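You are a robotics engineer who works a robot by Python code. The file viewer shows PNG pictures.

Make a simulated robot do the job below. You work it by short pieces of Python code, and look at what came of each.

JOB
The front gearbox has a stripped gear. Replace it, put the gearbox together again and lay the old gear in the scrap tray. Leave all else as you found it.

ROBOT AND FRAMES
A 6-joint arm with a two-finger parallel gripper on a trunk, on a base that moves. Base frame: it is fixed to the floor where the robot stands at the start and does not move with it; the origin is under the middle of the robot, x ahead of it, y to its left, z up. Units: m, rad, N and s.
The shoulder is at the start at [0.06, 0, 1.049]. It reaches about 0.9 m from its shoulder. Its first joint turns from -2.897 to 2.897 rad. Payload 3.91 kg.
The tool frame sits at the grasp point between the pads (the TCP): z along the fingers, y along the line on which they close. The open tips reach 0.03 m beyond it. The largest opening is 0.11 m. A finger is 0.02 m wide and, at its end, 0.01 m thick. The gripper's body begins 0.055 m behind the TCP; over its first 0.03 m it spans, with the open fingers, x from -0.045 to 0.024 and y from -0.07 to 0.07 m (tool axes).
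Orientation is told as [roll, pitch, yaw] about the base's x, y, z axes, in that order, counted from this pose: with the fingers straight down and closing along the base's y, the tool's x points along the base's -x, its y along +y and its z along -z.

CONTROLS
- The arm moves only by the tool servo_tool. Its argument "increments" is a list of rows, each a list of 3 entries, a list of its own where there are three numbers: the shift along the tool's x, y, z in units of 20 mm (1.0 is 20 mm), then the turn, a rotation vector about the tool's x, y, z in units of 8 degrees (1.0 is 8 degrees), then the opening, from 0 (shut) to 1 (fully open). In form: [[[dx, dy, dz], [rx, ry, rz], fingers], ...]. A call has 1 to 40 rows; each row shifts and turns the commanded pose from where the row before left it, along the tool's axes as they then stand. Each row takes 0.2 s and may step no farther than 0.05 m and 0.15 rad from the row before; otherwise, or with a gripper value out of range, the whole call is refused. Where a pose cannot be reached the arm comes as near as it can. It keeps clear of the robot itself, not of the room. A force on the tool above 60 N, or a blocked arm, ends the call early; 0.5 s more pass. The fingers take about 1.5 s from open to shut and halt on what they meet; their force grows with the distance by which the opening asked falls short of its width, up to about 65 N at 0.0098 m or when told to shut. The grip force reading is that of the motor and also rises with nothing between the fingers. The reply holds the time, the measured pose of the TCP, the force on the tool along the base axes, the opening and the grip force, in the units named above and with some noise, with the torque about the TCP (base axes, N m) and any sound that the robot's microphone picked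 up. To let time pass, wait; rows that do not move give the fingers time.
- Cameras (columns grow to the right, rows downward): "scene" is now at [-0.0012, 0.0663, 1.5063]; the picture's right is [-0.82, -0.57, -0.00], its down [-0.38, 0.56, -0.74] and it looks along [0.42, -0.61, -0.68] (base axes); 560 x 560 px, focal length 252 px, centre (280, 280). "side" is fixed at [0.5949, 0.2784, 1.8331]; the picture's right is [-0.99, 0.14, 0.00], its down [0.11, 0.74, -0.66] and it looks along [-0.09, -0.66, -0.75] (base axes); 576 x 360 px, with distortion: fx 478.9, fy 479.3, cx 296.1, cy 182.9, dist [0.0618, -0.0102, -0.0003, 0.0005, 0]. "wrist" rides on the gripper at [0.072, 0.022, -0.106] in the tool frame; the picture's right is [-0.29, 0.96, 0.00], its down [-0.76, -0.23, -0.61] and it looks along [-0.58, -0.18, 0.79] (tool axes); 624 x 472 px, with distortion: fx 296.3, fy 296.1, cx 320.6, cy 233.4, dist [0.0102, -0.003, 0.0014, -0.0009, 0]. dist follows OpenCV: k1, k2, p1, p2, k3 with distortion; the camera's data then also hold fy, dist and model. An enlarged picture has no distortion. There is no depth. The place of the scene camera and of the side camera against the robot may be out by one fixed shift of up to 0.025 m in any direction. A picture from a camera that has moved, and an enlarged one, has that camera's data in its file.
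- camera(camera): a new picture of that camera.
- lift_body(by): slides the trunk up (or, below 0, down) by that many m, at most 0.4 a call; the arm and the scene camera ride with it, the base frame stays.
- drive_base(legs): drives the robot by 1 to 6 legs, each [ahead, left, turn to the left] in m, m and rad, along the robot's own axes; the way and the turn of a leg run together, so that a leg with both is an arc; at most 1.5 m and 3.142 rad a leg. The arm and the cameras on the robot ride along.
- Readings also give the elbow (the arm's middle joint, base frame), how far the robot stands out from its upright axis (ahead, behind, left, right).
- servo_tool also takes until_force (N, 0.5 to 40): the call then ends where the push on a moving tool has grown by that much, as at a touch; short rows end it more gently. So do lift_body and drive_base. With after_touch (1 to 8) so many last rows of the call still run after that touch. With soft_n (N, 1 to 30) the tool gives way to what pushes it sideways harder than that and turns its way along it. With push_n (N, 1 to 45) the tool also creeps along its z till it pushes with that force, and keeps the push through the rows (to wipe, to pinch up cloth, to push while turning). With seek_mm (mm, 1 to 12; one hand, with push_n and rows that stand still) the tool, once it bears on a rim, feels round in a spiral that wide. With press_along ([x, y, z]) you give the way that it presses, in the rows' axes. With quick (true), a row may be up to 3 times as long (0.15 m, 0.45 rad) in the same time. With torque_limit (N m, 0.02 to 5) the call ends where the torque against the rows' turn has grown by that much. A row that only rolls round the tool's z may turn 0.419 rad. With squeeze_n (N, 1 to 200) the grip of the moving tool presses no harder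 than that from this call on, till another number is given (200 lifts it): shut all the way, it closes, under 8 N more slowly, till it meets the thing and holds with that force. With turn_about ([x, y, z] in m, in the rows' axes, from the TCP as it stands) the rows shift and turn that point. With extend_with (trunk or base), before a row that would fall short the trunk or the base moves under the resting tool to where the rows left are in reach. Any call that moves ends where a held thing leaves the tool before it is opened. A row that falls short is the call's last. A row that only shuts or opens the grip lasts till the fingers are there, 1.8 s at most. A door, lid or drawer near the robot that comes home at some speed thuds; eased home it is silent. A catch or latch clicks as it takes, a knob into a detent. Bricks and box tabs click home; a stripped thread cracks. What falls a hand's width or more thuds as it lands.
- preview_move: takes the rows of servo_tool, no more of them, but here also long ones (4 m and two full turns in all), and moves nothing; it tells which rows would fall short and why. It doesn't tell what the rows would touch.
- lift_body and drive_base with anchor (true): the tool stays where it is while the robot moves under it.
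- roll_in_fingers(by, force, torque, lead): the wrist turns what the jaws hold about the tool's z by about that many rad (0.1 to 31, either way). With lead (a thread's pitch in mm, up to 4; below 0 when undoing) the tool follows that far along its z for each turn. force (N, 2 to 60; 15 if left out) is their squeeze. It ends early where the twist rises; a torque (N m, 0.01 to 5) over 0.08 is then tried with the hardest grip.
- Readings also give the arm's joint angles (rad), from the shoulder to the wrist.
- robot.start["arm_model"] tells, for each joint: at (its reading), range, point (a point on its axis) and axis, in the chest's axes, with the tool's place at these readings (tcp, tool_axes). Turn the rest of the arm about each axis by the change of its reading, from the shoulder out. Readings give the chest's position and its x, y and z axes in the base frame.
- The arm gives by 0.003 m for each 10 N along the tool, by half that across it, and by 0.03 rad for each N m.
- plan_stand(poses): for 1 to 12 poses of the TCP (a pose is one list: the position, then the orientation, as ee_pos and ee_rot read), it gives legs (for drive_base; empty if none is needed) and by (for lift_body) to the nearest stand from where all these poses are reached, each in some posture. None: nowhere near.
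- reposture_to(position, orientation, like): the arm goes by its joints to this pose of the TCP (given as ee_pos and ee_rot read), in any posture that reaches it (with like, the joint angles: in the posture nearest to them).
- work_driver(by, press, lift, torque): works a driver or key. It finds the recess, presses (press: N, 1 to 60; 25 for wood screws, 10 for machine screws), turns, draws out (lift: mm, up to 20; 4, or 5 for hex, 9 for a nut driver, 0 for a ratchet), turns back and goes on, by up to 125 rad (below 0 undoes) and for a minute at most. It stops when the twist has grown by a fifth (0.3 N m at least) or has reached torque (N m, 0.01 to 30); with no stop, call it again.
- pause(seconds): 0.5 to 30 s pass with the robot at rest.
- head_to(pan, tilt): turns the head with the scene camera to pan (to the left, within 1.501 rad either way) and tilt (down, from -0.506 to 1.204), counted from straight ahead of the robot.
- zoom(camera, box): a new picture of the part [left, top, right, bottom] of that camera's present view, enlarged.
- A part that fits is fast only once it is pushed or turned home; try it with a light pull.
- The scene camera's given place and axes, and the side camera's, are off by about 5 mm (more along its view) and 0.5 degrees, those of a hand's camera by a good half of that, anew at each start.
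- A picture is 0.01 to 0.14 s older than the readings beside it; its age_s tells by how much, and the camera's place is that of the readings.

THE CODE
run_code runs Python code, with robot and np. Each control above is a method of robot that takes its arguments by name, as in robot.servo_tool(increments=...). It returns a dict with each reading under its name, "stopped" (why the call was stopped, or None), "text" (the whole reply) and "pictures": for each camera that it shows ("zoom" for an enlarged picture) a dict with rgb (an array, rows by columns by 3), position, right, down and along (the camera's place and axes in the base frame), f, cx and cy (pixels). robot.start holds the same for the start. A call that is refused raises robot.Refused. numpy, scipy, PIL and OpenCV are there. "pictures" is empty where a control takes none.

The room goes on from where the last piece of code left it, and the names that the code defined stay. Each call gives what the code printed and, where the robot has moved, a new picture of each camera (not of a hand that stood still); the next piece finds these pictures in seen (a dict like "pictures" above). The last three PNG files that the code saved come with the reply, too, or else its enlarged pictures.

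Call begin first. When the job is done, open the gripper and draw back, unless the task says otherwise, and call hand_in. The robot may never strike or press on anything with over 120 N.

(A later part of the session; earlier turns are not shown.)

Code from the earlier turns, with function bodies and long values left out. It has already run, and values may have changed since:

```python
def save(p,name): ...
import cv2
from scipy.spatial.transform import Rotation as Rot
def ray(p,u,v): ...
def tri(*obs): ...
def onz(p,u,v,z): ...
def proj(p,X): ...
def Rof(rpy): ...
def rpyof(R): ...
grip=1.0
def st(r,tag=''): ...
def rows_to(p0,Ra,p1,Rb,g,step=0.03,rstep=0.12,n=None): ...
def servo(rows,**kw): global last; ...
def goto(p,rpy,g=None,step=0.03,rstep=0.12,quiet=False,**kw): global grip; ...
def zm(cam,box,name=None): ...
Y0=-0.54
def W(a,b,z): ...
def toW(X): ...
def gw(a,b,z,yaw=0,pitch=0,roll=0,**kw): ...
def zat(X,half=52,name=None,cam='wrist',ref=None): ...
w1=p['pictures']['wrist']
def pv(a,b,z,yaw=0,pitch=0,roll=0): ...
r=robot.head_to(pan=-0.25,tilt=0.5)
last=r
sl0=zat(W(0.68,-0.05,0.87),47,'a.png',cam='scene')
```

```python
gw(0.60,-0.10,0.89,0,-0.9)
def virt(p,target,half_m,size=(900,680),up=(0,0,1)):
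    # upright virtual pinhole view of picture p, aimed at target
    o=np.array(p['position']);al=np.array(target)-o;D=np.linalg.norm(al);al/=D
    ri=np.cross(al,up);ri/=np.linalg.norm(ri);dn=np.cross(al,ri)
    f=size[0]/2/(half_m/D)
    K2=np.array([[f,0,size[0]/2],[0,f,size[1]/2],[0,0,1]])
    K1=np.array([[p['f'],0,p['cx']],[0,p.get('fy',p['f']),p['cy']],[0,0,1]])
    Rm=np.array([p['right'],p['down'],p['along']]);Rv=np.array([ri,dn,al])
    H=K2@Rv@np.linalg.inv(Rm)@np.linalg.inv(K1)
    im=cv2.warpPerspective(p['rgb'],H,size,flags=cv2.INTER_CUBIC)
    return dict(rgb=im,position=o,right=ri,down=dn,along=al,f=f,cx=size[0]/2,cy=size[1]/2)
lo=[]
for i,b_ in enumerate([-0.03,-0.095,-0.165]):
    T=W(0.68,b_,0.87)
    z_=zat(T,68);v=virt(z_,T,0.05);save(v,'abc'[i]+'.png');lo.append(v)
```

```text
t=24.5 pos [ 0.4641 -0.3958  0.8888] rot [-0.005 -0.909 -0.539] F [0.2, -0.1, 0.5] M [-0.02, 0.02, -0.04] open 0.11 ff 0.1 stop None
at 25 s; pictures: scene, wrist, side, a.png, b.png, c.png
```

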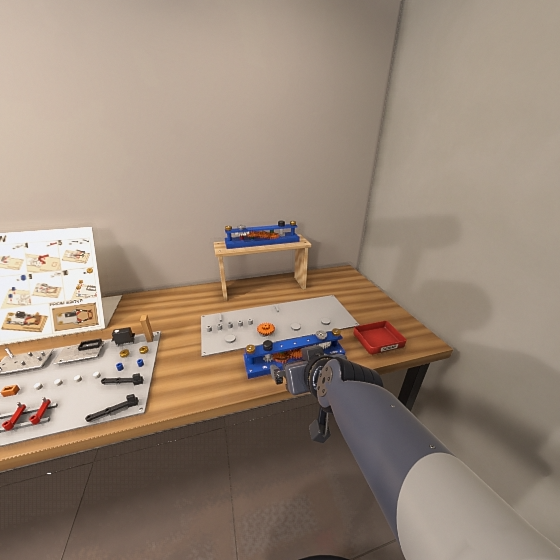

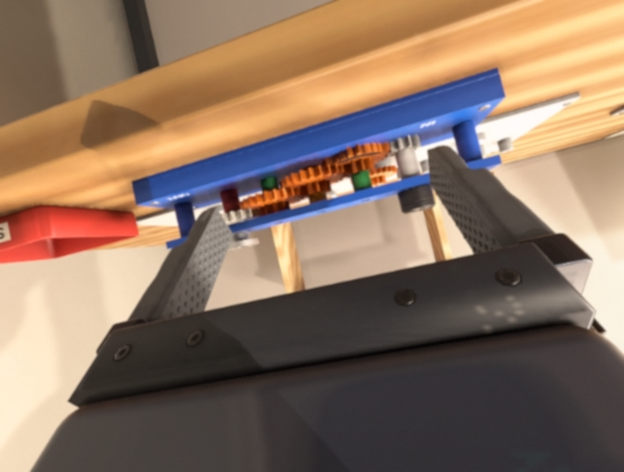

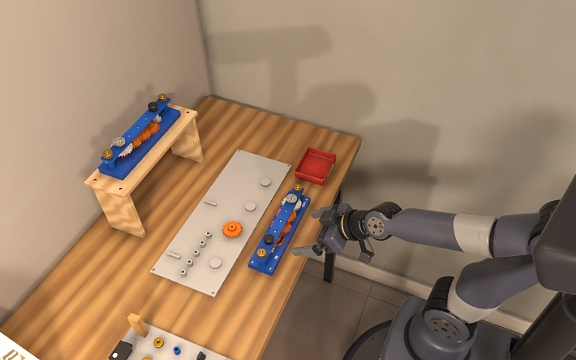

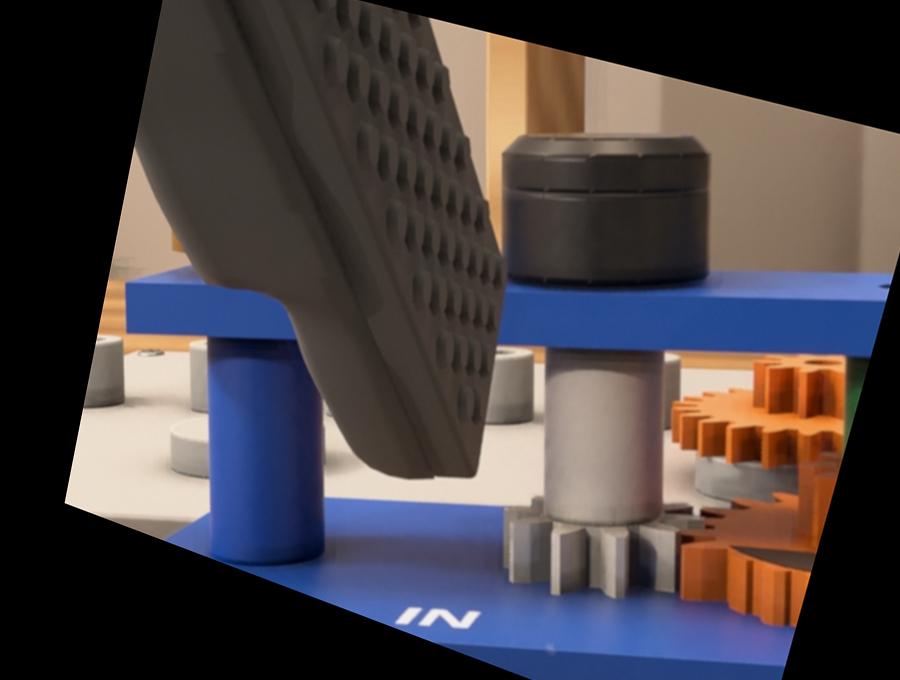

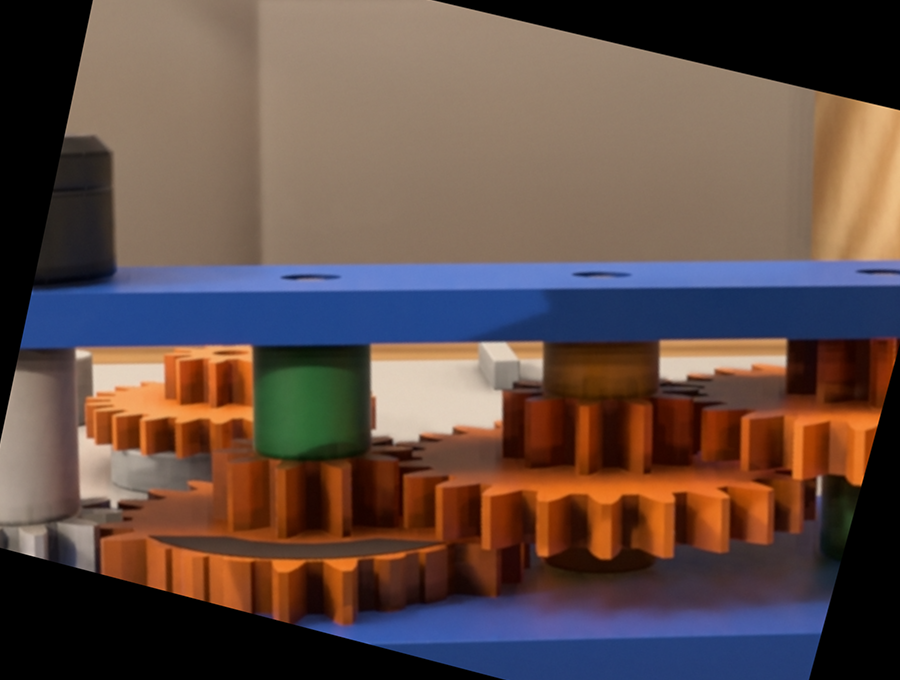

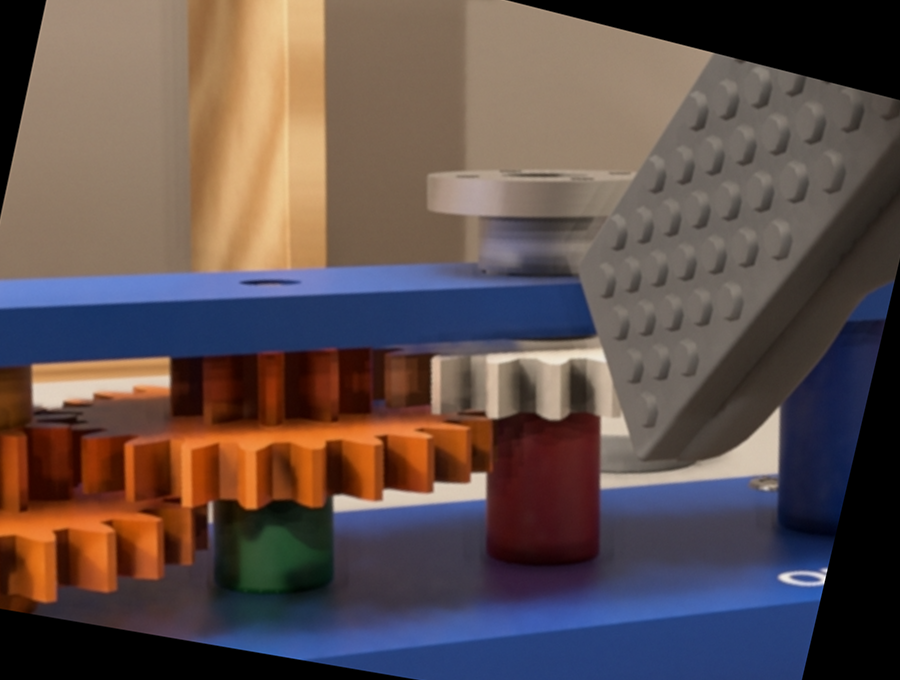

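```python
gw(0.60,-0.10,0.97,0,-0.4)
gw(0.66,-0.10,0.98,0,0)
r=robot.lift_body(by=0.16,anchor=True);last=r;st(r)
r=robot.head_to(pan=-0.2,tilt=0.75);last=r
L=[]
for i in range(8):
    r=robot.pause(seconds=0.5);last=r
    c=robot.camera(camera='wrist')['pictures']['wrist']
    L.append(np.r_[r['ee_pos'],r['ee_rot'],r['wrist_force'],c['position'],c['along']]);print(L[-1],r['joint angles'])
print(np.std(L,0))
```

```text
t=26.1 pos [ 0.4618 -0.3953  0.9731] rot [ 0.003 -0.395 -0.538] F [0.3, -0.7, 0.3] M [-0.04, -0.01, -0.01] open 0.11 ff 0.0 stop None
 t=27.3 pos [ 0.5152 -0.4238  0.9802] rot [-0.003  0.    -0.538] F [0.1, 0.7, 0.1] M [0.0, 0.04, 0.0] open 0.11 ff 0.0 stop None
 t=30.1 pos [ 0.5143 -0.425   0.978 ] rot [-0.003  0.    -0.538] F [-0.6, 0.7, 0.5] M [-0.05, 0.0, -0.01] open 0.11 ff 0.0 stop None
[ 0.5162 -0.4251  0.9784 -0.003   0.     -0.538  -0.2     0.2     0.6     0.4645 -0.3679  1.0848  0.4086 -0.4518 -0.793 ] [0.051, 0.391, 0.0, 1.546, -0.002, 1.201, -0.063]
[ 0.5162 -0.4251  0.9785 -0.003   0.     -0.538   0.3     1.6     0.1     0.4645 -0.3679  1.0849  0.4086 -0.4519 -0.793 ] [0.051, 0.391, 0.0, 1.546, -0.002, 1.201, -0.063]
[ 0.5162 -0.4251  0.9785 -0.003   0.     -0.538   0.      0.2    -0.8     0.4645 -0.3679  1.0849  0.4086 -0.4518 -0.793 ] [0.051, 0.391, 0.0, 1.546, -0.002, 1.201, -0.063]
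[ 0.5162 -0.4251  0.9785 -0.003   0.     -0.538  -0.6     1.     -0.1     0.4645 -0.3679  1.0849  0.4087 -0.4519 -0.793 ] [0.051, 0.391, 0.0, 1.546, -0.002, 1.201, -0.063]
[ 0.5162 -0.4251  0.9785 -0.003   0.     -0.538   0.2    -0.3    -0.2     0.4645 -0.3679  1.0849  0.4086 -0.4518 -0.793 ] [0.051, 0.391, 0.0, 1.546, -0.002, 1.201, -0.063]
[ 0.5162 -0.4251  0.9785 -0.003   0.     -0.538  -0.4     0.4    -0.2     0.4645 -0.3679  1.0849  0.4086 -0.4518 -0.793 ] [0.051, 0.391, 0.0, 1.546, -0.002, 1.201, -0.063]
[ 0.5162 -0.4251  0.9785 -0.003   0.     -0.538   0.4    -0.3     0.      0.4645 -0.3679  1.0849  0.4086 -0.4518 -0.793 ] [0.051, 0.391, 0.0, 1.546, -0.002, 1.201, -0.063]
[ 0.5162 -0.4251  0.9785 -0.003   0.     -0.538   0.8    -1.3    -0.1     0.4645 -0.3679  1.0849  0.4086 -0.4518 -0.793 ] [0.051, 0.391, 0.0, 1.546, -0.002, 1.201, -0.063]
[0.     0.     0.     0.     0.     0.     0.427  0.8207 0.3621 0.     0.     0.     0.     0.     0.    ]
at 35 s; pictures: scene, wrist, side
```

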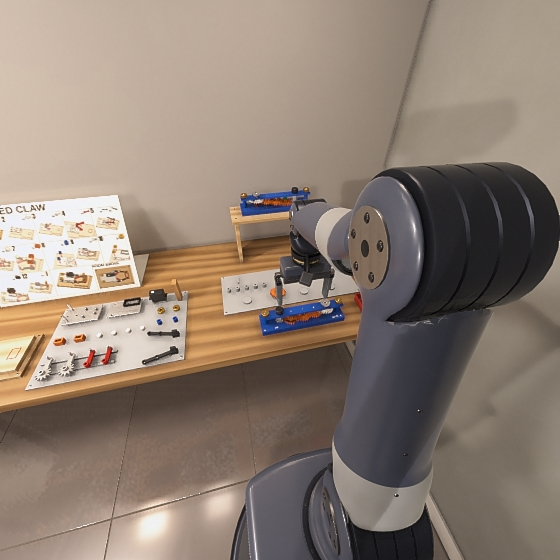

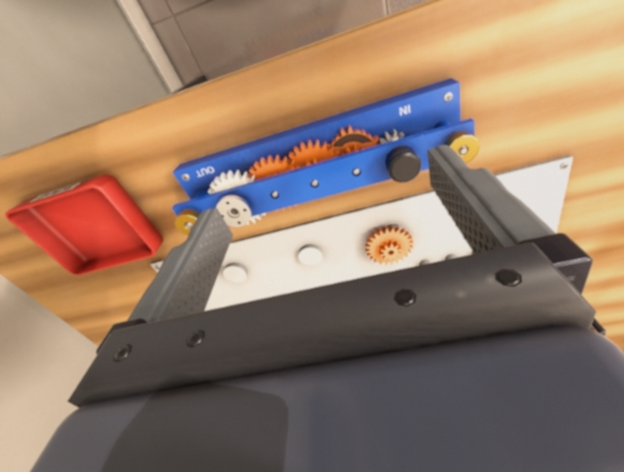

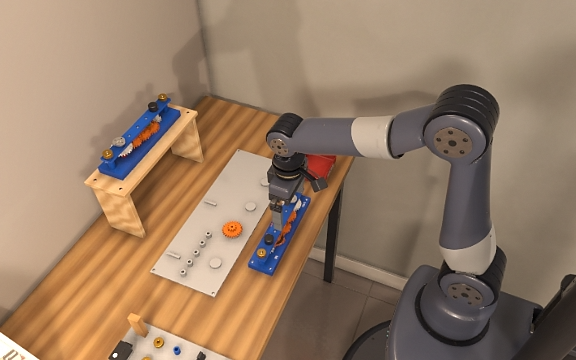

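```python
def ortho(p,c,z,half=0.01,res=0.00005):
    # top view in work frame: image up = +a, image left = +b
    n=int(round(2*half/res));ii=(np.arange(n)-(n-1)/2)*res
    A=c[0]-ii[:,None]+0*ii[None,:];B=c[1]-ii[None,:]+0*ii[:,None]
    X=np.stack([A*np.cos(Y0)-B*np.sin(Y0),A*np.sin(Y0)+B*np.cos(Y0),np.full_like(A,z)],-1).reshape(-1,3)-p['position']
    x=X@p['right'];y=X@p['down'];w=X@p['along']
    x/=w;y/=w
    if 'dist' in p:
        k1,k2,p1,p2,k3=p['dist'];r2=x*x+y*y;s=1+k1*r2+k2*r2*r2
        x,y=x*s+2*p1*x*y+p2*(r2+2*x*x),y*s+p1*(r2+2*y*y)+2*p2*x*y
    u=(x*p['f']+p['cx']).reshape(n,n).astype(np.float32);v=(y*p.get('fy',p['f'])+p['cy']).reshape(n,n).astype(np.float32)
    return cv2.remap(p['rgb'],u,v,cv2.INTER_CUBIC)
# rough positions from the first wrist picture and this one
w2=robot.camera(camera='wrist')['pictures']['wrist']
F0={}
for n,(u,v,z) in dict(h1=(342,157,0.883),h2=(297.5,170,0.883),h3=(255.5,182,0.883),sIN=(440.5,76.5,0.848),sOUT=(162,165,0.848),nIN=(456,131,0.893),nOUT=(162,215,0.893),fl=(210,200,0.893),knob=(393,151,0.897)).items():
    F0[n]=toW(onz(w1,u,v,z));print(n,F0[n])
views=[]
def collect(names,F):
    robot.pause(seconds=0.5)
    ref=robot.camera(camera='wrist')['pictures']['wrist']
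    d=dict(ref=ref,pos=np.array(last['ee_pos']),rot=np.array(last['ee_rot']),z={})
    for n in names:
        X=W(*F[n]);u,v=proj(ref,X)[0]
        if 15<u<609 and 15<v<300: d['z'][n]=zat(X,52,ref=ref)
    return d
names=['h1','h2','h3','sIN','sOUT','nIN','nOUT','fl']
for (a_,b_,z_,y_) in [(0.68,-0.09,0.95,0),(0.69,-0.10,0.99,0.0),(0.68,-0.10,0.95,0.8),(0.68,-0.10,0.95,1.6),(0.68,-0.10,0.95,2.6),(0.68,-0.10,0.95,-0.8),(0.68,-0.10,0.95,-1.6),(0.68,-0.10,0.95,-2.6)]:
    if y_==-0.8: gw(a_,b_,z_,0.5,quiet=True)
    gw(a_,b_,z_,y_);views.append(collect(names,F0))
gw(0.68,-0.1,0.95,0)
rowsim=[]
for d in views:
    rowsim.append(np.hstack([ortho(d['z'][n],F0[n],F0[n][2],0.012,0.0002) if n in d['z'] else np.zeros((120,120,3),np.uint8) for n in names]))
save(np.vstack(rowsim),'a.png')
```

```text
h1 [ 0.6903 -0.0794  0.883 ]
h2 [ 0.6905 -0.112   0.883 ]
h3 [ 0.6906 -0.1444  0.883 ]
sIN [ 0.6681 -0.0015  0.848 ]
sOUT [ 0.6689 -0.2251  0.848 ]
nIN [ 0.6901 -0.0074  0.893 ]
nOUT [ 0.6913 -0.2184  0.893 ]
fl [ 0.6901 -0.1778  0.893 ]
knob [ 0.6898 -0.047   0.897 ]
 t=36.5 pos [ 0.5363 -0.4268  0.95  ] rot [ 0.006 -0.006 -0.538] F [0.3, -0.3, 0.3] M [-0.01, -0.01, 0.0] open 0.11 ff 0.0 stop None
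 t=38.0 pos [ 0.5411 -0.4385  0.992 ] rot [-0.002  0.006 -0.539] F [0.1, -0.1, -0.1] M [0.0, 0.01, 0.01] open 0.11 ff 0.0 stop None
 t=40.3 pos [ 0.5306 -0.4361  0.949 ] rot [0.001 0.002 0.259] F [0.5, 0.2, -0.4] M [0.01, 0.02, -0.03] open 0.11 ff 0.1 stop None
 t=42.5 pos [ 0.5316 -0.4367  0.9504] rot [-0.003 -0.004  1.064] F [0.0, -0.2, -0.3] M [-0.01, 0.0, 0.0] open 0.11 ff 0.1 stop None
 t=45.1 pos [ 0.5327 -0.4347  0.9499] rot [0.001 0.005 2.059] F [0.7, 0.7, -0.7] M [-0.01, -0.03, 0.01] open 0.11 ff 0.0 stop None
 t=52.4 pos [ 0.5323 -0.4333  0.9499] rot [ 0.001  0.005 -1.331] F [0.4, 0.7, -0.3] M [0.0, -0.03, 0.01] open 0.11 ff 0.1 stop None
 t=54.7 pos [ 0.533  -0.4366  0.9506] rot [ 0.002 -0.006 -2.144] F [-0.5, -0.5, 0.3] M [-0.03, 0.01, 0.01] open 0.11 ff 0.1 stop None
 t=57.3 pos [ 0.5308 -0.4343  0.9517] rot [-0.006  0.003 -3.131] F [-0.3, -0.3, 0.1] M [0.02, 0.04, 0.04] open 0.11 ff 0.0 stop None
 t=62.7 pos [ 0.5318 -0.4368  0.9476] rot [-0.001 -0.001 -0.542] F [0.2, 0.0, 0.2] M [0.04, 0.0, 0.01] open 0.11 ff 0.1 stop None
at 63 s; pictures: scene, wrist, side, a.png
```

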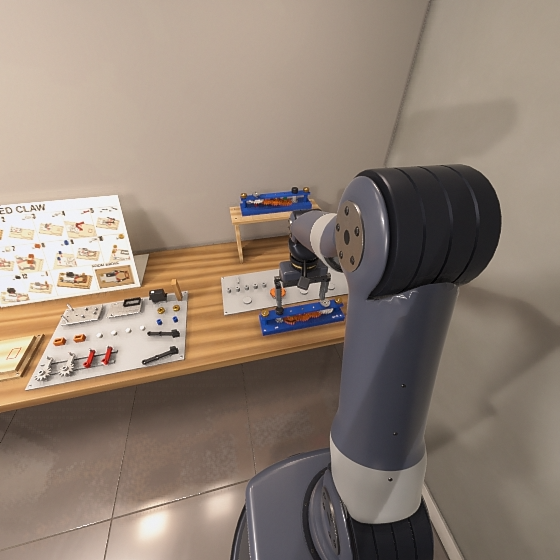

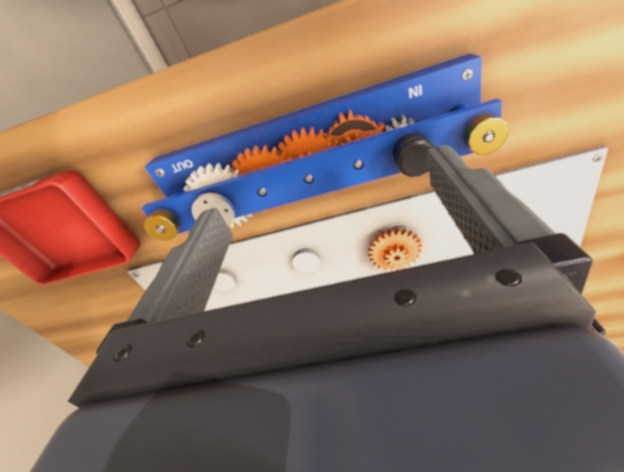

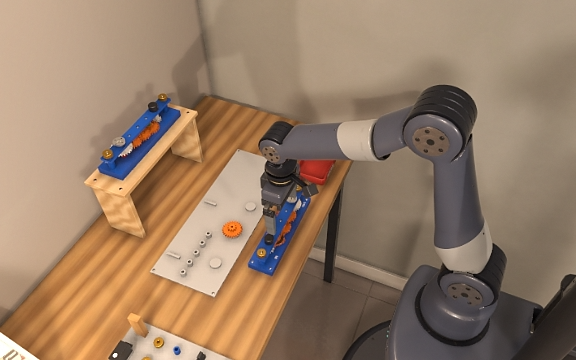

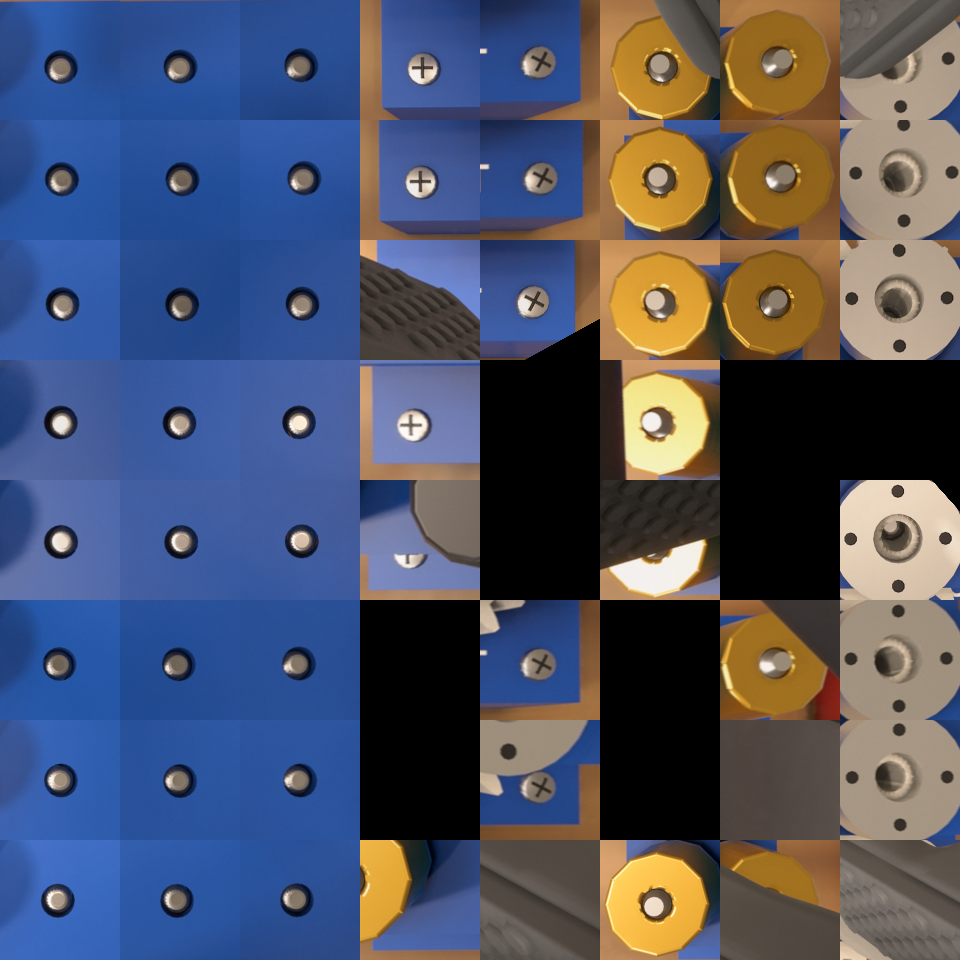

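```python
from scipy.optimize import least_squares
from scipy import ndimage as ndi
def fitcirc(P):
    A=np.c_[2*P,np.ones(len(P))];s=np.linalg.lstsq(A,(P**2).sum(1),rcond=None)[0]
    c=s[:2];r=np.sqrt(s[2]+c@c)
    f=least_squares(lambda x:np.linalg.norm(P-x[:2],axis=1)-x[2],[*c,r],loss='cauchy',f_scale=1.0)
    return f.x,np.median(np.abs(f.fun))
def edgecirc(ch,c0,r0,r1,sign=1,nang=72,it=2):
    c=np.array(c0,float)
    for k in range(it):
        P=[]
        for t in np.linspace(0,2*np.pi,nang,endpoint=False):
            rr=np.arange(r0,r1,0.5);d=np.array([np.cos(t),np.sin(t)])
            s=ndi.map_coordinates(ch,[c[1]+rr*d[1],c[0]+rr*d[0]],order=1,mode='nearest')
            g=ndi.gaussian_filter1d(s,3,order=1)*sign if sign else np.abs(ndi.gaussian_filter1d(s,3,order=1))
            P.append(c+rr[np.argmax(g)]*d)
        x,e=fitcirc(np.array(P));c=x[:2]
    return x,e
def px2w(c,z,x,half,res):
    n=int(round(2*half/res));return np.array([c[0]-(x[1]-(n-1)/2)*res,c[1]-(x[0]-(n-1)/2)*res,z])
obs=[]
for i,d in enumerate(views):
    for n in ['h1','h2','h3']:
        im=ortho(d['z'][n],F0[n],F0[n][2],0.006,0.00005).astype(float)
        m=ndi.gaussian_filter(im[...,0]-im[...,2],2)>-15
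        cy,cx=ndi.center_of_mass(m)
        x,e=edgecirc(im[...,2]-im[...,0],(cx,cy),50,85,1)
        X=px2w(F0[n],F0[n][2],x,0.006,0.00005);print(i,n,X,x[2]*.05,round(e,2))
        obs.append((i,n,d['z'][n],proj(d['z'][n],W(*X))[0]))
for i,n in [(0,'sIN'),(1,'sIN'),(3,'sIN'),(0,'sOUT'),(1,'sOUT'),(2,'sOUT'),(5,'sOUT'),(6,'sOUT')]:
    d=views[i];im=ortho(d['z'][n],F0[n],F0[n][2],0.006,0.00005).astype(float)
    ch=im[...,2]-im[...,0];m=ndi.gaussian_filter(ch,2)<20;lab,k=ndi.label(m);m=lab==lab[120,120];cy,cx=ndi.center_of_mass(m)
    x,e=edgecirc(ch,(cx,cy),50,85,1);X=px2w(F0[n],F0[n][2],x,0.006,0.00005);print(i,n,X,x[2]*.05,round(e,2))
    obs.append((i,n,d['z'][n],proj(d['z'][n],W(*X))[0]))
for i in [0,1,2,4,5,6]:
    d=views[i];im=ortho(d['z']['fl'],F0['fl'],F0['fl'][2],0.014,0.00005).astype(float).mean(2)
    for j,(du,dv) in enumerate([(0,-1),(1,0),(0,1),(-1,0)]):
        if i==0 and j in (0,3): continue
        cx,cy=280+du*190,280+dv*190+(15 if i in(0,) else 0)
        sub=ndi.gaussian_filter(im,8)[cy-45:cy+45,cx-45:cx+45];yy,xx=np.unravel_index(sub.argmin(),sub.shape)
        x,e=edgecirc(im,(cx-45+xx,cy-45+yy),12,36,1);X=px2w(F0['fl'],F0['fl'][2],x,0.014,0.00005);print(i,'f',j,X,x[2]*.05,round(e,2))
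        if e<0.6 and 0.9<x[2]*.05<1.4: obs.append((i,'f%d'%j,d['z']['fl'],proj(d['z']['fl'],W(*X))[0]))
def corr(p,x):
    q=dict(p);Rc=np.array([p['right'],p['down'],p['along']]).T
    Rn=Rc@Rot.from_rotvec(x[:3]).as_matrix()
    q['right'],q['down'],q['along']=Rn.T;q['position']=np.array(p['position'])+Rc@x[3:6];return q
fn=sorted({o[1] for o in obs})
def res(x):
    out=[]
    for i,n,p,uv in obs:
        k=6+3*fn.index(n);out+=list((proj(corr(p,x),W(*x[k:k+3]))[0]-uv)*0.19/p['f']*1000)
    return np.r_[out,x[:3]/0.006*0.1,x[3:6]/0.003*0.1]
x0=np.r_[np.zeros(6),np.concatenate([F0.get(n,F0['fl']) for n in fn])]
sol=least_squares(res,x0,x_scale=0.001);print(sol.x[:6],np.std(sol.fun))
cov=np.linalg.inv(sol.jac.T@sol.jac)*np.var(sol.fun);sd=np.sqrt(np.diag(cov));print('sd',sd[:6])
for j,n in enumerate(fn):print(n,sol.x[6+3*j:9+3*j],sd[6+3*j:9+3*j])
for i in range(8):
    e=np.array([sol.fun[2*k:2*k+2] for k,o in enumerate(obs) if o[0]==i]);print(i,e.mean(0),e.std(0))
```

```text
0 h1 [ 0.6889 -0.0797  0.883 ] 3.3233212637508154 0.5
0 h2 [ 0.6892 -0.1121  0.883 ] 3.328946875877689 0.54
0 h3 [ 0.6896 -0.1447  0.883 ] 3.3430064491868805 0.36
1 h1 [ 0.6905 -0.0798  0.883 ] 3.3231141233480033 0.54
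1 h2 [ 0.6907 -0.1125  0.883 ] 3.327382866902415 0.51
1 h3 [ 0.691  -0.1453  0.883 ] 3.333192524732137 0.36
2 h1 [ 0.6894 -0.08    0.883 ] 3.3314218143134546 0.25
2 h2 [ 0.6897 -0.1124  0.883 ] 3.3334549380602065 0.31
2 h3 [ 0.6899 -0.1449  0.883 ] 3.337122125865234 0.3
3 h1 [ 0.6898 -0.0796  0.883 ] 3.301458903922546 0.37
3 h2 [ 0.6899 -0.1119  0.883 ] 3.298792799061742 0.48
3 h3 [ 0.6902 -0.1441  0.883 ] 3.2257020605523765 0.71
4 h1 [ 0.6899 -0.0797  0.883 ] 3.3347409114962234 0.31
4 h2 [ 0.6901 -0.1122  0.883 ] 3.323853908342678 0.44
4 h3 [ 0.6902 -0.1447  0.883 ] 3.2629624390328673 0.76
5 h1 [ 0.6895 -0.0794  0.883 ] 3.3092678572908314 0.66
5 h2 [ 0.6897 -0.1118  0.883 ] 3.315103677686655 0.37
5 h3 [ 0.6899 -0.1443  0.883 ] 3.3278373649691697 0.48
6 h1 [ 0.6901 -0.0797  0.883 ] 3.3080161639016405 0.55
6 h2 [ 0.6903 -0.112   0.883 ] 3.3150810667767745 0.68
6 h3 [ 0.6905 -0.1445  0.883 ] 3.3255867134155035 0.44
7 h1 [ 0.6901 -0.079   0.883 ] 3.3238739387202347 0.46
7 h2 [ 0.6903 -0.1114  0.883 ] 3.320165996679987 0.35
7 h3 [ 0.6905 -0.1438  0.883 ] 3.3204403879680044 0.43
0 sIN [ 0.6662 -0.0024  0.848 ] 3.316758052737145 0.68
1 sIN [ 0.6677 -0.0017  0.848 ] 3.123912683064974 0.58
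3 sIN [ 0.667  -0.0001  0.848 ] 3.174431019618705 1.07
0 sOUT [ 0.6683 -0.2246  0.848 ] 3.4346445933916527 1.19
1 sOUT [ 0.6691 -0.2251  0.848 ] 3.415547861467967 0.88
2 sOUT [ 0.6684 -0.2235  0.848 ] 3.3822625440969283 0.82
5 sOUT [ 0.668  -0.2246  0.848 ] 3.4450732864948344 1.8
6 sOUT [ 0.6699 -0.2244  0.848 ] 3.4905583341429307 8.47
0 f 1 [ 0.6904 -0.1874  0.893 ] 1.2582597616850695 0.21
0 f 2 [ 0.6808 -0.1779  0.893 ] 1.2588721031653363 0.31
1 f 0 [ 0.7012 -0.1785  0.893 ] 1.2599631080493219 0.24
1 f 1 [ 0.6916 -0.1882  0.893 ] 1.2605114708304725 0.26
1 f 2 [ 0.682  -0.1786  0.893 ] 1.2631250230048052 0.26
1 f 3 [ 0.6915 -0.1689  0.893 ] 1.2603146609819744 0.25
2 f 0 [ 0.7    -0.1776  0.893 ] 1.269188950535948 0.37
2 f 1 [ 0.6905 -0.1872  0.893 ] 1.2677271716038547 0.32
2 f 2 [ 0.6809 -0.1777  0.893 ] 1.2656707832555727 0.29
2 f 3 [ 0.6904 -0.1681  0.893 ] 1.2664396207619348 0.3
4 f 0 [ 0.6999 -0.1773  0.893 ] 1.2611012501864876 0.25
4 f 1 [ 0.6905 -0.1869  0.893 ] 1.2584500401855423 0.18
4 f 2 [ 0.6809 -0.1774  0.893 ] 1.2623950024829365 0.26
4 f 3 [ 0.6903 -0.1679  0.893 ] 1.2560557733400894 0.34
5 f 0 [ 0.6999 -0.1774  0.893 ] 1.2406760048194823 0.28
5 f 1 [ 0.6905 -0.1871  0.893 ] 1.2443888667228504 0.15
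5 f 2 [ 0.6809 -0.1776  0.893 ] 1.2496028226626539 0.47
5 f 3 [ 0.6903 -0.168   0.893 ] 1.2440352053521566 0.32
6 f 0 [ 0.7002 -0.1776  0.893 ] 1.245543439720862 0.35
6 f 1 [ 0.6907 -0.1872  0.893 ] 1.2396061056171541 0.27
6 f 2 [ 0.6812 -0.1778  0.893 ] 1.2412378191692726 0.31
6 f 3 [ 0.6906 -0.1682  0.893 ] 1.2435161868476858 0.18
[ 0.0061  0.0274 -0.0253 -0.004   0.0072 -0.0119] 0.2314068667421078
sd [0.0017 0.0052 0.0059 0.0007 0.0034 0.0045]
f0 [ 0.7035 -0.1793  0.9006] [0.0006 0.0004 0.0055]
f1 [ 0.6941 -0.1896  0.9006] [0.0007 0.0004 0.0055]
f2 [ 0.6838 -0.1802  0.9006] [0.0006 0.0004 0.0055]
f3 [ 0.6932 -0.1699  0.9006] [0.0005 0.0003 0.0055]
h1 [ 0.6894 -0.0785  0.8895] [0.0002 0.0001 0.0055]
h2 [ 0.6908 -0.1121  0.8896] [0.0001 0.0001 0.0055]
h3 [ 0.6922 -0.1457  0.8897] [0.0004 0.0002 0.0055]
sIN [0.6623 0.0005 0.856 ] [0.0008 0.0005 0.0055]
sOUT [ 0.6729 -0.2289  0.8528] [0.001  0.0006 0.0055]
0 [0.3448 0.0055] [0.1175 0.1124]
1 [ 0.001  -0.0769] [0.1367 0.0912]
2 [-0.0061  0.1141] [0.2206 0.0876]
3 [-0.0319 -0.3187] [0.0615 0.196 ]
4 [-0.1101 -0.0925] [0.0673 0.07  ]
5 [-0.0028  0.1633] [0.1364 0.1188]
6 [-0.3384 -0.0371] [0.2766 0.0862]
7 [0.376  0.3105] [0.0975 0.0048]
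at 63 s; pictures: none, as the robot has not moved
```

```python
def hole(p,c,z):
    im=ortho(p,c,z,0.006,0.00005).astype(float)
    m=ndi.gaussian_filter(im[...,0]-im[...,2],2)>-15
    cy,cx=ndi.center_of_mass(m)
    x,e=edgecirc(im[...,2]-im[...,0],(cx,cy),50,85,1)
    return px2w(c,z,x,0.006,0.00005)
rep=[]
for dv in [(0.03,0,0),(-0.03,0,0),(0,0.03,0),(0,-0.03,0),(0,0,0.03),(0,0,0.03),(0,0,0.03)]:
    gw(0.68+dv[0],-0.1+dv[1],0.95+dv[2],quiet=True);gw(0.68,-0.1,0.95,quiet=True);p0=toW(last['ee_pos']);r0=last['ee_rot']
    last=robot.pause(seconds=0.5)
    z_=zat(W(*F0['h2']));X=hole(z_,F0['h2'],0.883);rep.append((last,z_,X))
    print(dv,p0,r0,toW(last['ee_pos']),last['ee_rot'],'->',X,last['joint angles'],last['chest position'])
```

```text
(0.03, 0, 0) [ 0.6783 -0.1014  0.949 ] [0.0, -0.003, -0.535] [ 0.6788 -0.1032  0.95  ] [0.0, -0.003, -0.537] -> [ 0.69   -0.1128  0.883 ] [0.058, 0.473, 0.0, 1.527, 0.0, 1.14, -0.073] [0.1241, -0.1573, 0.9852]
(-0.03, 0, 0) [ 0.6815 -0.1005  0.9498] [-0.003, 0.001, -0.546] [ 0.6808 -0.101   0.9503] [-0.003, 0.0, -0.546] -> [ 0.6888 -0.1121  0.883 ] [0.052, 0.476, 0.0, 1.517, -0.002, 1.145, -0.059] [0.1242, -0.1573, 0.9852]
(0, 0.03, 0) [ 0.6816 -0.1008  0.9484] [0.001, 0.0, -0.544] [ 0.6815 -0.1004  0.9483] [-0.001, 0.0, -0.544] -> [ 0.6897 -0.1116  0.883 ] [0.051, 0.482, 0.0, 1.517, -0.002, 1.143, -0.059] [0.1242, -0.1573, 0.9852]
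(0, -0.03, 0) [ 0.679  -0.0995  0.9501] [-0.002, -0.001, -0.537] [ 0.679  -0.0999  0.9501] [0.0, -0.001, -0.537] -> [ 0.6907 -0.1127  0.883 ] [0.051, 0.476, 0.0, 1.522, 0.0, 1.143, -0.066] [0.1242, -0.1573, 0.9852]
(0, 0, 0.03) [ 0.6777 -0.0986  0.9512] [-0.003, -0.001, -0.535] [ 0.6776 -0.0995  0.9502] [-0.003, -0.002, -0.535] -> [ 0.689  -0.1122  0.883 ] [0.049, 0.468, 0.0, 1.531, -0.002, 1.138, -0.066] [0.1241, -0.1573, 0.9852]
(0, 0, 0.03) [ 0.6791 -0.099   0.9489] [0.002, 0.007, -0.542] [ 0.6801 -0.0985  0.9499] [0.0, 0.006, -0.544] -> [ 0.6893 -0.1113  0.883 ] [0.049, 0.48, 0.0, 1.518, 0.0, 1.148, -0.058] [0.1242, -0.1573, 0.9852]
(0, 0, 0.03) [ 0.6797 -0.101   0.9498] [0.005, -0.002, -0.542] [ 0.6797 -0.101   0.9502] [0.002, 0.002, -0.538] -> [ 0.6892 -0.1121  0.883 ] [0.052, 0.475, 0.0, 1.522, 0.002, 1.145, -0.066] [0.1241, -0.1573, 0.9852]
at 77 s; pictures: scene, wrist, side, 186_zoom.png, 191_zoom.png, 196_zoom.png
```

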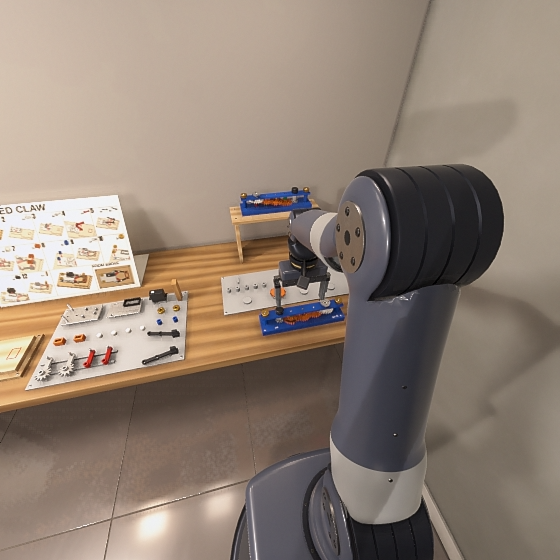

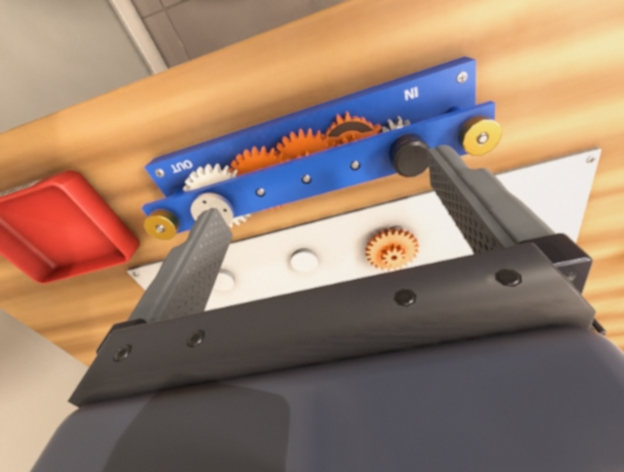

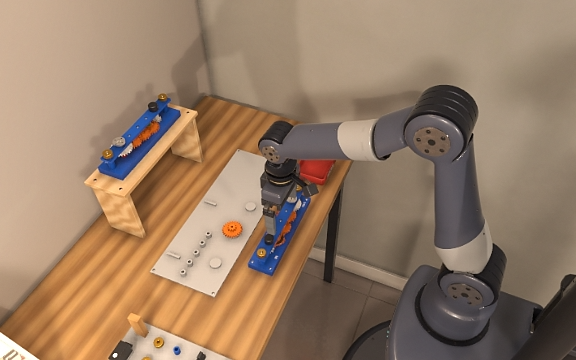

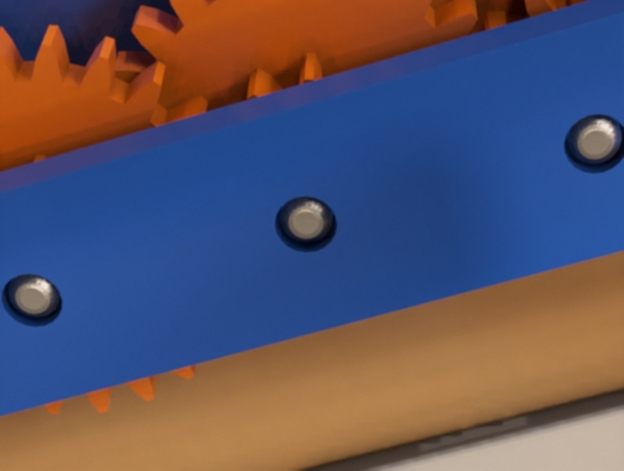

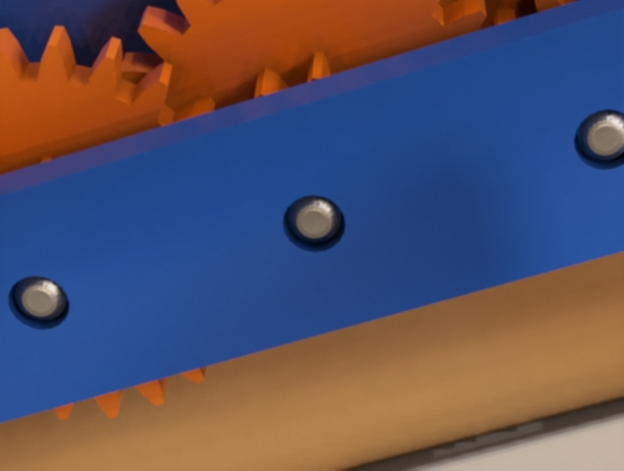

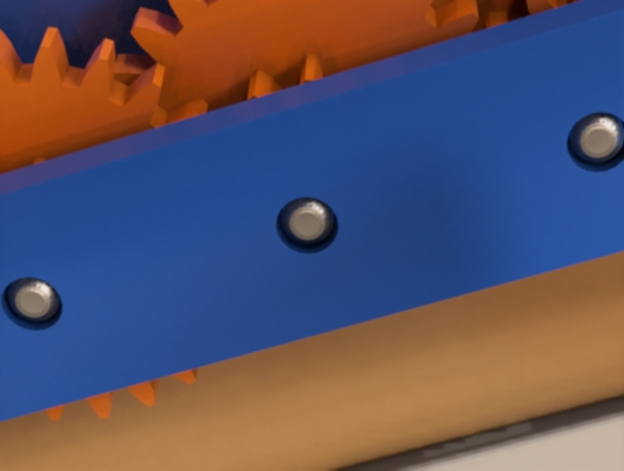

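```python
ref0=robot.camera(camera='wrist')['pictures']['wrist']
u,v=proj(ref0,W(*F0['h2']))[0];box=[u-52,v-39,u+52,v+39]
z0=zm('wrist',box)
def fixed():
    z=zm('wrist',box);q=dict(z)
    for k in ['position','right','down','along']: q[k]=z0[k]
    return (hole(q,F0['h2'],0.883)[:2]-F0['h2'][:2])*1000,(hole(q,F0['h1'],0.883)[:2]-F0['h1'][:2])*1000 if 0 else None
print(fixed())
for d in [(1,0,0),(-1,0,0),(0,1,0),(0,-1,0),(0,0,-1),(0,0,-1),(0,0,-1),(0,0,0),(0,0,0)]:
    d=np.array(d,float)
    servo([[d.tolist(),[0,0,0],1.0]]);servo([[(-d).tolist(),[0,0,0],1.0]])
    f1=fixed()[0];p1=toW(last['ee_pos']);last=robot.pause(seconds=0.5)
    print(d,f1,fixed()[0],p1,toW(last['ee_pos']),last['ee_rot'])
for k in range(8):
    servo([[[0.015,0,0],[0,0,0],1.0]]);print('small',fixed()[0],toW(last['ee_pos']),last['ee_rot'],last['time'])
save(z0,'a.png')
```

```text
(array([-1.3091, -0.0788]), None)
[1. 0. 0.] [ 0.8314 -0.9152] [ 0.0356 -0.3452] [ 0.6783 -0.0997  0.9497] [ 0.6779 -0.0992  0.9492] [0.002, 0.002, -0.538]
[-1.  0.  0.] [-0.5977 -0.2599] [-0.9367 -0.2512] [ 0.6793 -0.1001  0.9483] [ 0.6796 -0.1     0.9484] [0.002, 0.002, -0.538]
[0. 1. 0.] [-0.2937 -0.2171] [-0.4389 -0.3223] [ 0.6797 -0.0999  0.95  ] [ 0.6797 -0.0996  0.9501] [0.002, 0.002, -0.538]
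[ 0. -1.  0.] [-0.3969  0.5607] [-0.79    0.6203] [ 0.6772 -0.0998  0.9501] [ 0.6774 -0.1     0.9504] [0.002, 0.002, -0.538]
[ 0.  0. -1.] [ 0.692  -0.1957] [ 0.3765 -0.1205] [ 0.6781 -0.1006  0.9489] [ 0.6782 -0.1006  0.9492] [0.002, 0.002, -0.538]
[ 0.  0. -1.] [ 0.3258 -0.1632] [-0.1882 -0.4783] [ 0.6786 -0.1008  0.9485] [ 0.6789 -0.1005  0.9485] [0.002, 0.002, -0.538]
[ 0.  0. -1.] [-0.2519  0.0213] [-0.1629 -0.3878] [ 0.6779 -0.101   0.9494] [ 0.6778 -0.1007  0.9495] [0.002, 0.002, -0.538]
[0. 0. 0.] [-0.2147 -0.349 ] [-0.2072 -0.3735] [ 0.6778 -0.1007  0.9496] [ 0.6778 -0.1007  0.9496] [0.002, 0.002, -0.538]
[0. 0. 0.] [-0.2126 -0.3597] [-0.207  -0.3739] [ 0.6778 -0.1007  0.9496] [ 0.6778 -0.1007  0.9496] [0.002, 0.002, -0.538]
small [-0.2035 -0.3623] [ 0.6778 -0.1007  0.9496] [0.002, 0.002, -0.538] 91.6
small [0.1249 0.1   ] [ 0.6783 -0.1003  0.9496] [0.002, 0.002, -0.538] 92.2
small [0.1681 0.1273] [ 0.6783 -0.1005  0.9496] [0.002, 0.002, -0.538] 92.5
small [0.1327 0.1256] [ 0.6784 -0.1004  0.9496] [0.002, 0.002, -0.538] 92.8
small [ 0.7206 -0.5451] [ 0.6778 -0.1002  0.9501] [0.002, 0.002, -0.538] 93.5
small [ 1.0919 -0.038 ] [ 0.6769 -0.1004  0.95  ] [0.002, 0.002, -0.538] 93.8
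small [ 1.7006 -0.6821] [ 0.6763 -0.1003  0.949 ] [0.002, 0.002, -0.538] 94.3
small [ 1.6731 -0.6931] [ 0.6763 -0.1003  0.949 ] [0.002, 0.002, -0.538] 94.6
at 95 s; pictures: scene, wrist, side, a.png
```

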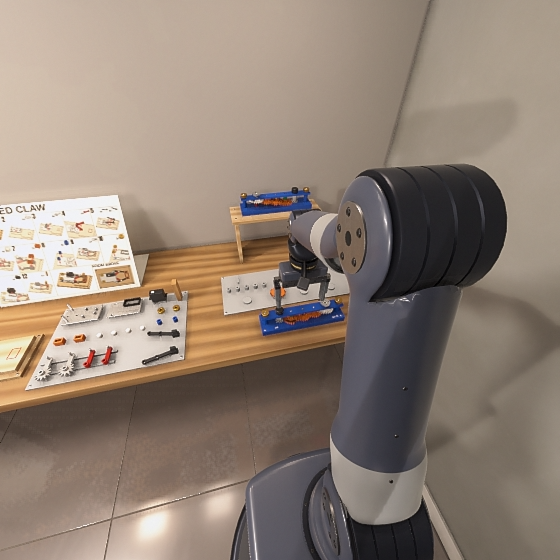

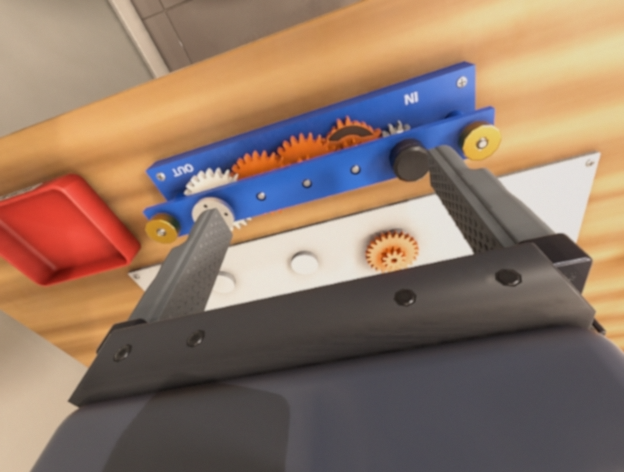

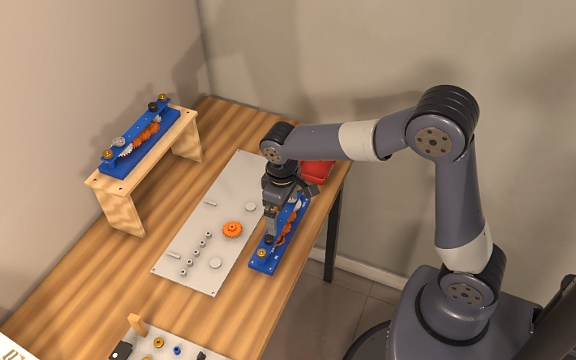

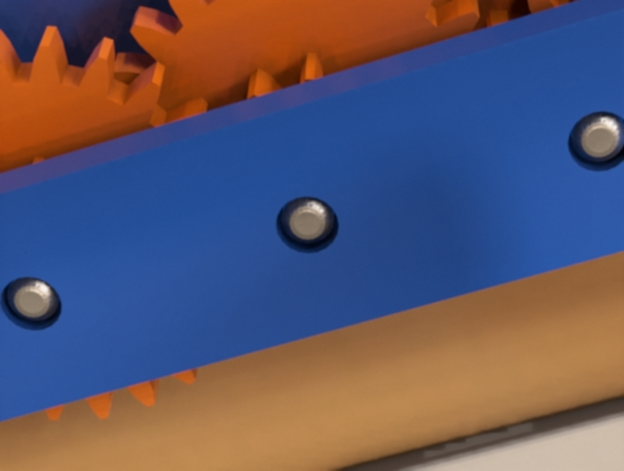

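```python
obs2=[o for o in obs if not (o[0]==6 and o[1]=='sOUT') and not o[1].startswith('s')]
k=8
for (l,z_,X) in rep:
    for n in ['h1','h2','h3']:
        uv=proj(z_,W(*F0[n]))[0]
        if 35<uv[0]<589: obs2.append((k,n,z_,proj(z_,W(*hole(z_,F0[n],0.883)))[0]))
    k+=1
nv=k;fn=sorted({o[1] for o in obs2});nf=len(fn)
def res(x):
    out=[];V=x[6+3*nf:].reshape(nv,6)
    for i,n,p,uv in obs2:
        k=6+3*fn.index(n);q=corr(p,x)
        Rv=Rot.from_rotvec(V[i,3:]).as_matrix();c=W(0.68,-0.1,0.95)
        q['position']=c+Rv@(q['position']-c)+V[i,:3]
        for kk in ['right','down','along']: q[kk]=Rv@q[kk]
        out+=list((proj(q,W(*x[k:k+3]))[0]-uv)*0.19/p['f']/0.00004)
    return np.r_[out,x[:3]/0.003,x[3:6]/0.002,V[:,:3].ravel()/0.0005,V[:,3:].ravel()/0.0015]
x0=np.r_[np.zeros(6),np.concatenate([F0.get(n,F0['fl']) for n in fn]),np.zeros(6*nv)]
sol=least_squares(res,x0,x_scale=0.001);print(sol.x[:6],np.std(sol.fun))
sd=np.sqrt(np.diag(np.linalg.inv(sol.jac.T@sol.jac)));print('sd',sd[:6])
for j,n in enumerate(fn):print(n,sol.x[6+3*j:9+3*j],sd[6+3*j:9+3*j])
print(sol.x[6+3*nf:].reshape(nv,6)*1000)
CAL=sol.x[:6].copy()
```

```text
[ 0.0002  0.0039  0.0032 -0.0007  0.0008  0.0005] 1.5180449186933491
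sd [0.0015 0.0021 0.0025 0.0003 0.0014 0.0017]
f0 [ 0.6992 -0.1766  0.8954] [0.0004 0.0009 0.0028]
f1 [ 0.6898 -0.1861  0.8953] [0.0003 0.001  0.0028]
f2 [ 0.6803 -0.1767  0.8954] [0.0003 0.0009 0.0028]
f3 [ 0.6898 -0.1672  0.8954] [0.0003 0.0008 0.0028]
h1 [ 0.6894 -0.0795  0.8851] [0.0002 0.0003 0.0028]
h2 [ 0.6896 -0.1117  0.885 ] [0.0002 0.0002 0.0028]
h3 [ 0.6896 -0.1442  0.8848] [0.0002 0.0005 0.0028]
[[-0.0866  0.231   1.0895  1.4517 -0.8956 -5.1353]
 [-0.968   0.7892 -0.5937  1.5889  0.2221 -3.2269]
 [-0.4076  0.3355  1.2226  1.09    0.0901 -2.6378]
 [-1.0743 -0.6067  2.4641  0.5034 -0.0994 -3.7783]
 [ 0.0244  0.0515  1.1567 -0.8845 -0.365  -1.4426]
 [-0.2129  0.6191  1.0141  0.2011  0.2353 -3.0902]
 [-0.2183  1.0016  0.7271  0.1654  0.3734 -1.1771]
 [-0.1859  0.0828  1.0605 -0.5983  0.396  -0.1946]
 [ 0.0986  0.8    -0.288   0.5069 -0.0521  0.0288]
 [ 0.6802 -0.3712 -0.2135  0.6511 -0.8855 -1.2664]
 [-0.3177 -0.2563  0.0092 -0.1512  0.1857 -0.0478]
 [-0.0456  0.6216 -1.4804 -2.7855  1.9807  9.6475]
 [ 0.9326 -0.587  -1.2203 -0.4324 -0.3935  2.8784]
 [ 0.8371 -1.839  -2.9427 -0.976  -0.3034  5.8127]
 [ 0.9441 -0.8722 -2.0051 -0.3306 -0.4889  3.6294]]
at 95 s; pictures: none, as the robot has not moved
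```

```python
obs2=[o for o in obs2 if o[0]<8 or o[1]=='h2']
sol=least_squares(res,x0,x_scale=0.001,loss='soft_l1',f_scale=2);print(sol.x[:6],np.std(sol.fun))
sd=np.sqrt(np.diag(np.linalg.inv(sol.jac.T@sol.jac)));print('sd',sd[:6])
for j,n in enumerate(fn):print(n,sol.x[6+3*j:9+3*j],sd[6+3*j:9+3*j])
print(sol.x[6+3*nf:].reshape(nv,6)*1000)
CAL=sol.x[:6].copy()
# mount as told
Ms=[]
for (l,z_,X) in rep:
    R=Rof(l['ee_rot']);Ms.append(np.r_[R.T@(z_['position']-l['ee_pos']),R.T@z_['right'],R.T@z_['down'],R.T@z_['along']])
Ms=np.array(Ms);print(Ms.mean(0),Ms.std(0))
Mn=Ms.mean(0)
def intool(p,cal=True):
    q=dict(p);q['position']=Mn[:3];q['right']=Mn[3:6];q['down']=Mn[6:9];q['along']=Mn[9:12]
    return corr(q,CAL) if cal else q
tips=[]
for g in [0.2,0.45]:
    servo([[[0,0,0],[0,0,0],g]]);last=robot.pause(seconds=0.5);print(last['opening'])
    ref=intool(robot.camera(camera='wrist')['pictures']['wrist'])
    z_=intool(zat([0,0,0.02],62,ref=ref));tips.append((last['opening'],z_))
    im=z_['rgb'].copy();o=last['opening']/2
    for sy in (-1,1):
        P=proj(z_,np.array([[0.01,sy*o,0.0],[0.01,sy*o,0.03],[-0.01,sy*o,0.03],[-0.01,sy*o,0]]))
        cv2.polylines(im,[(P*16).astype(np.int32)],False,(255,0,0),1,cv2.LINE_AA,4)
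    save(im,'a.png' if g==0.2 else 'b.png')
```

```text
[ 0.0026  0.0035  0.0023 -0.0006 -0.0017 -0.0013] 0.43619891642695674
sd [0.0016 0.0024 0.0028 0.0004 0.0016 0.0018]
f0 [ 0.7006 -0.1799  0.8873] [0.0004 0.001  0.0031]
f1 [ 0.6908 -0.1898  0.8873] [0.0004 0.0011 0.0031]
f2 [ 0.681  -0.18    0.8873] [0.0003 0.001  0.0031]
f3 [ 0.6907 -0.1701  0.8872] [0.0003 0.0009 0.0031]
h1 [ 0.6901 -0.0788  0.876 ] [0.0002 0.0003 0.0032]
h2 [ 0.6903 -0.1125  0.876 ] [0.0002 0.0002 0.0032]
h3 [ 0.6905 -0.1462  0.8761] [0.0003 0.0006 0.0032]
[[ 0.4909  0.0669 -0.0835  0.591  -0.7762 -1.111 ]
 [-0.1093  0.0221 -0.2896  0.2726  0.1548  0.1941]
 [ 0.2116 -0.0202 -0.3018  0.0354  0.0676  0.6496]
 [-0.5212 -0.6337  0.7862  0.0845 -0.0222 -0.7936]
 [ 0.1612  0.1718 -0.4585 -0.8106  0.0328  0.0966]
 [-0.0228  0.1641  0.2427 -0.241   0.2309  0.5811]
 [-0.0967  0.5635  0.1313  0.358   0.1813  0.4399]
 [-0.3402 -0.2409 -0.0378 -0.2064  0.248  -0.1489]
 [-0.0432  0.6582 -0.2393  0.4035  0.0338  0.0056]
 [ 0.6072 -0.2957  0.2794 -0.2283 -0.3537  0.069 ]
 [-0.3022 -0.3293  0.0412 -0.2148  0.1921 -0.0485]
 [-0.517   0.8667 -0.4459  0.5023  0.3164 -0.0527]
 [ 0.4056 -0.0412  0.1365 -0.047  -0.2541  0.0534]
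 [-0.1366 -0.666   0.1917 -0.3996  0.0861 -0.0314]
 [ 0.2443 -0.1354  0.1282 -0.1077 -0.161   0.0314]]
[ 0.0723  0.0226 -0.1064 -0.2895  0.9572  0.0004 -0.7601 -0.2296 -0.6079 -0.5818 -0.1763  0.794 ] [0.0009 0.0005 0.0005 0.0003 0.0001 0.0004 0.0007 0.0004 0.001  0.0009 0.0005 0.0007]
0.0215
0.0497
at 98 s; pictures: scene, wrist, side, a.png, b.png
```

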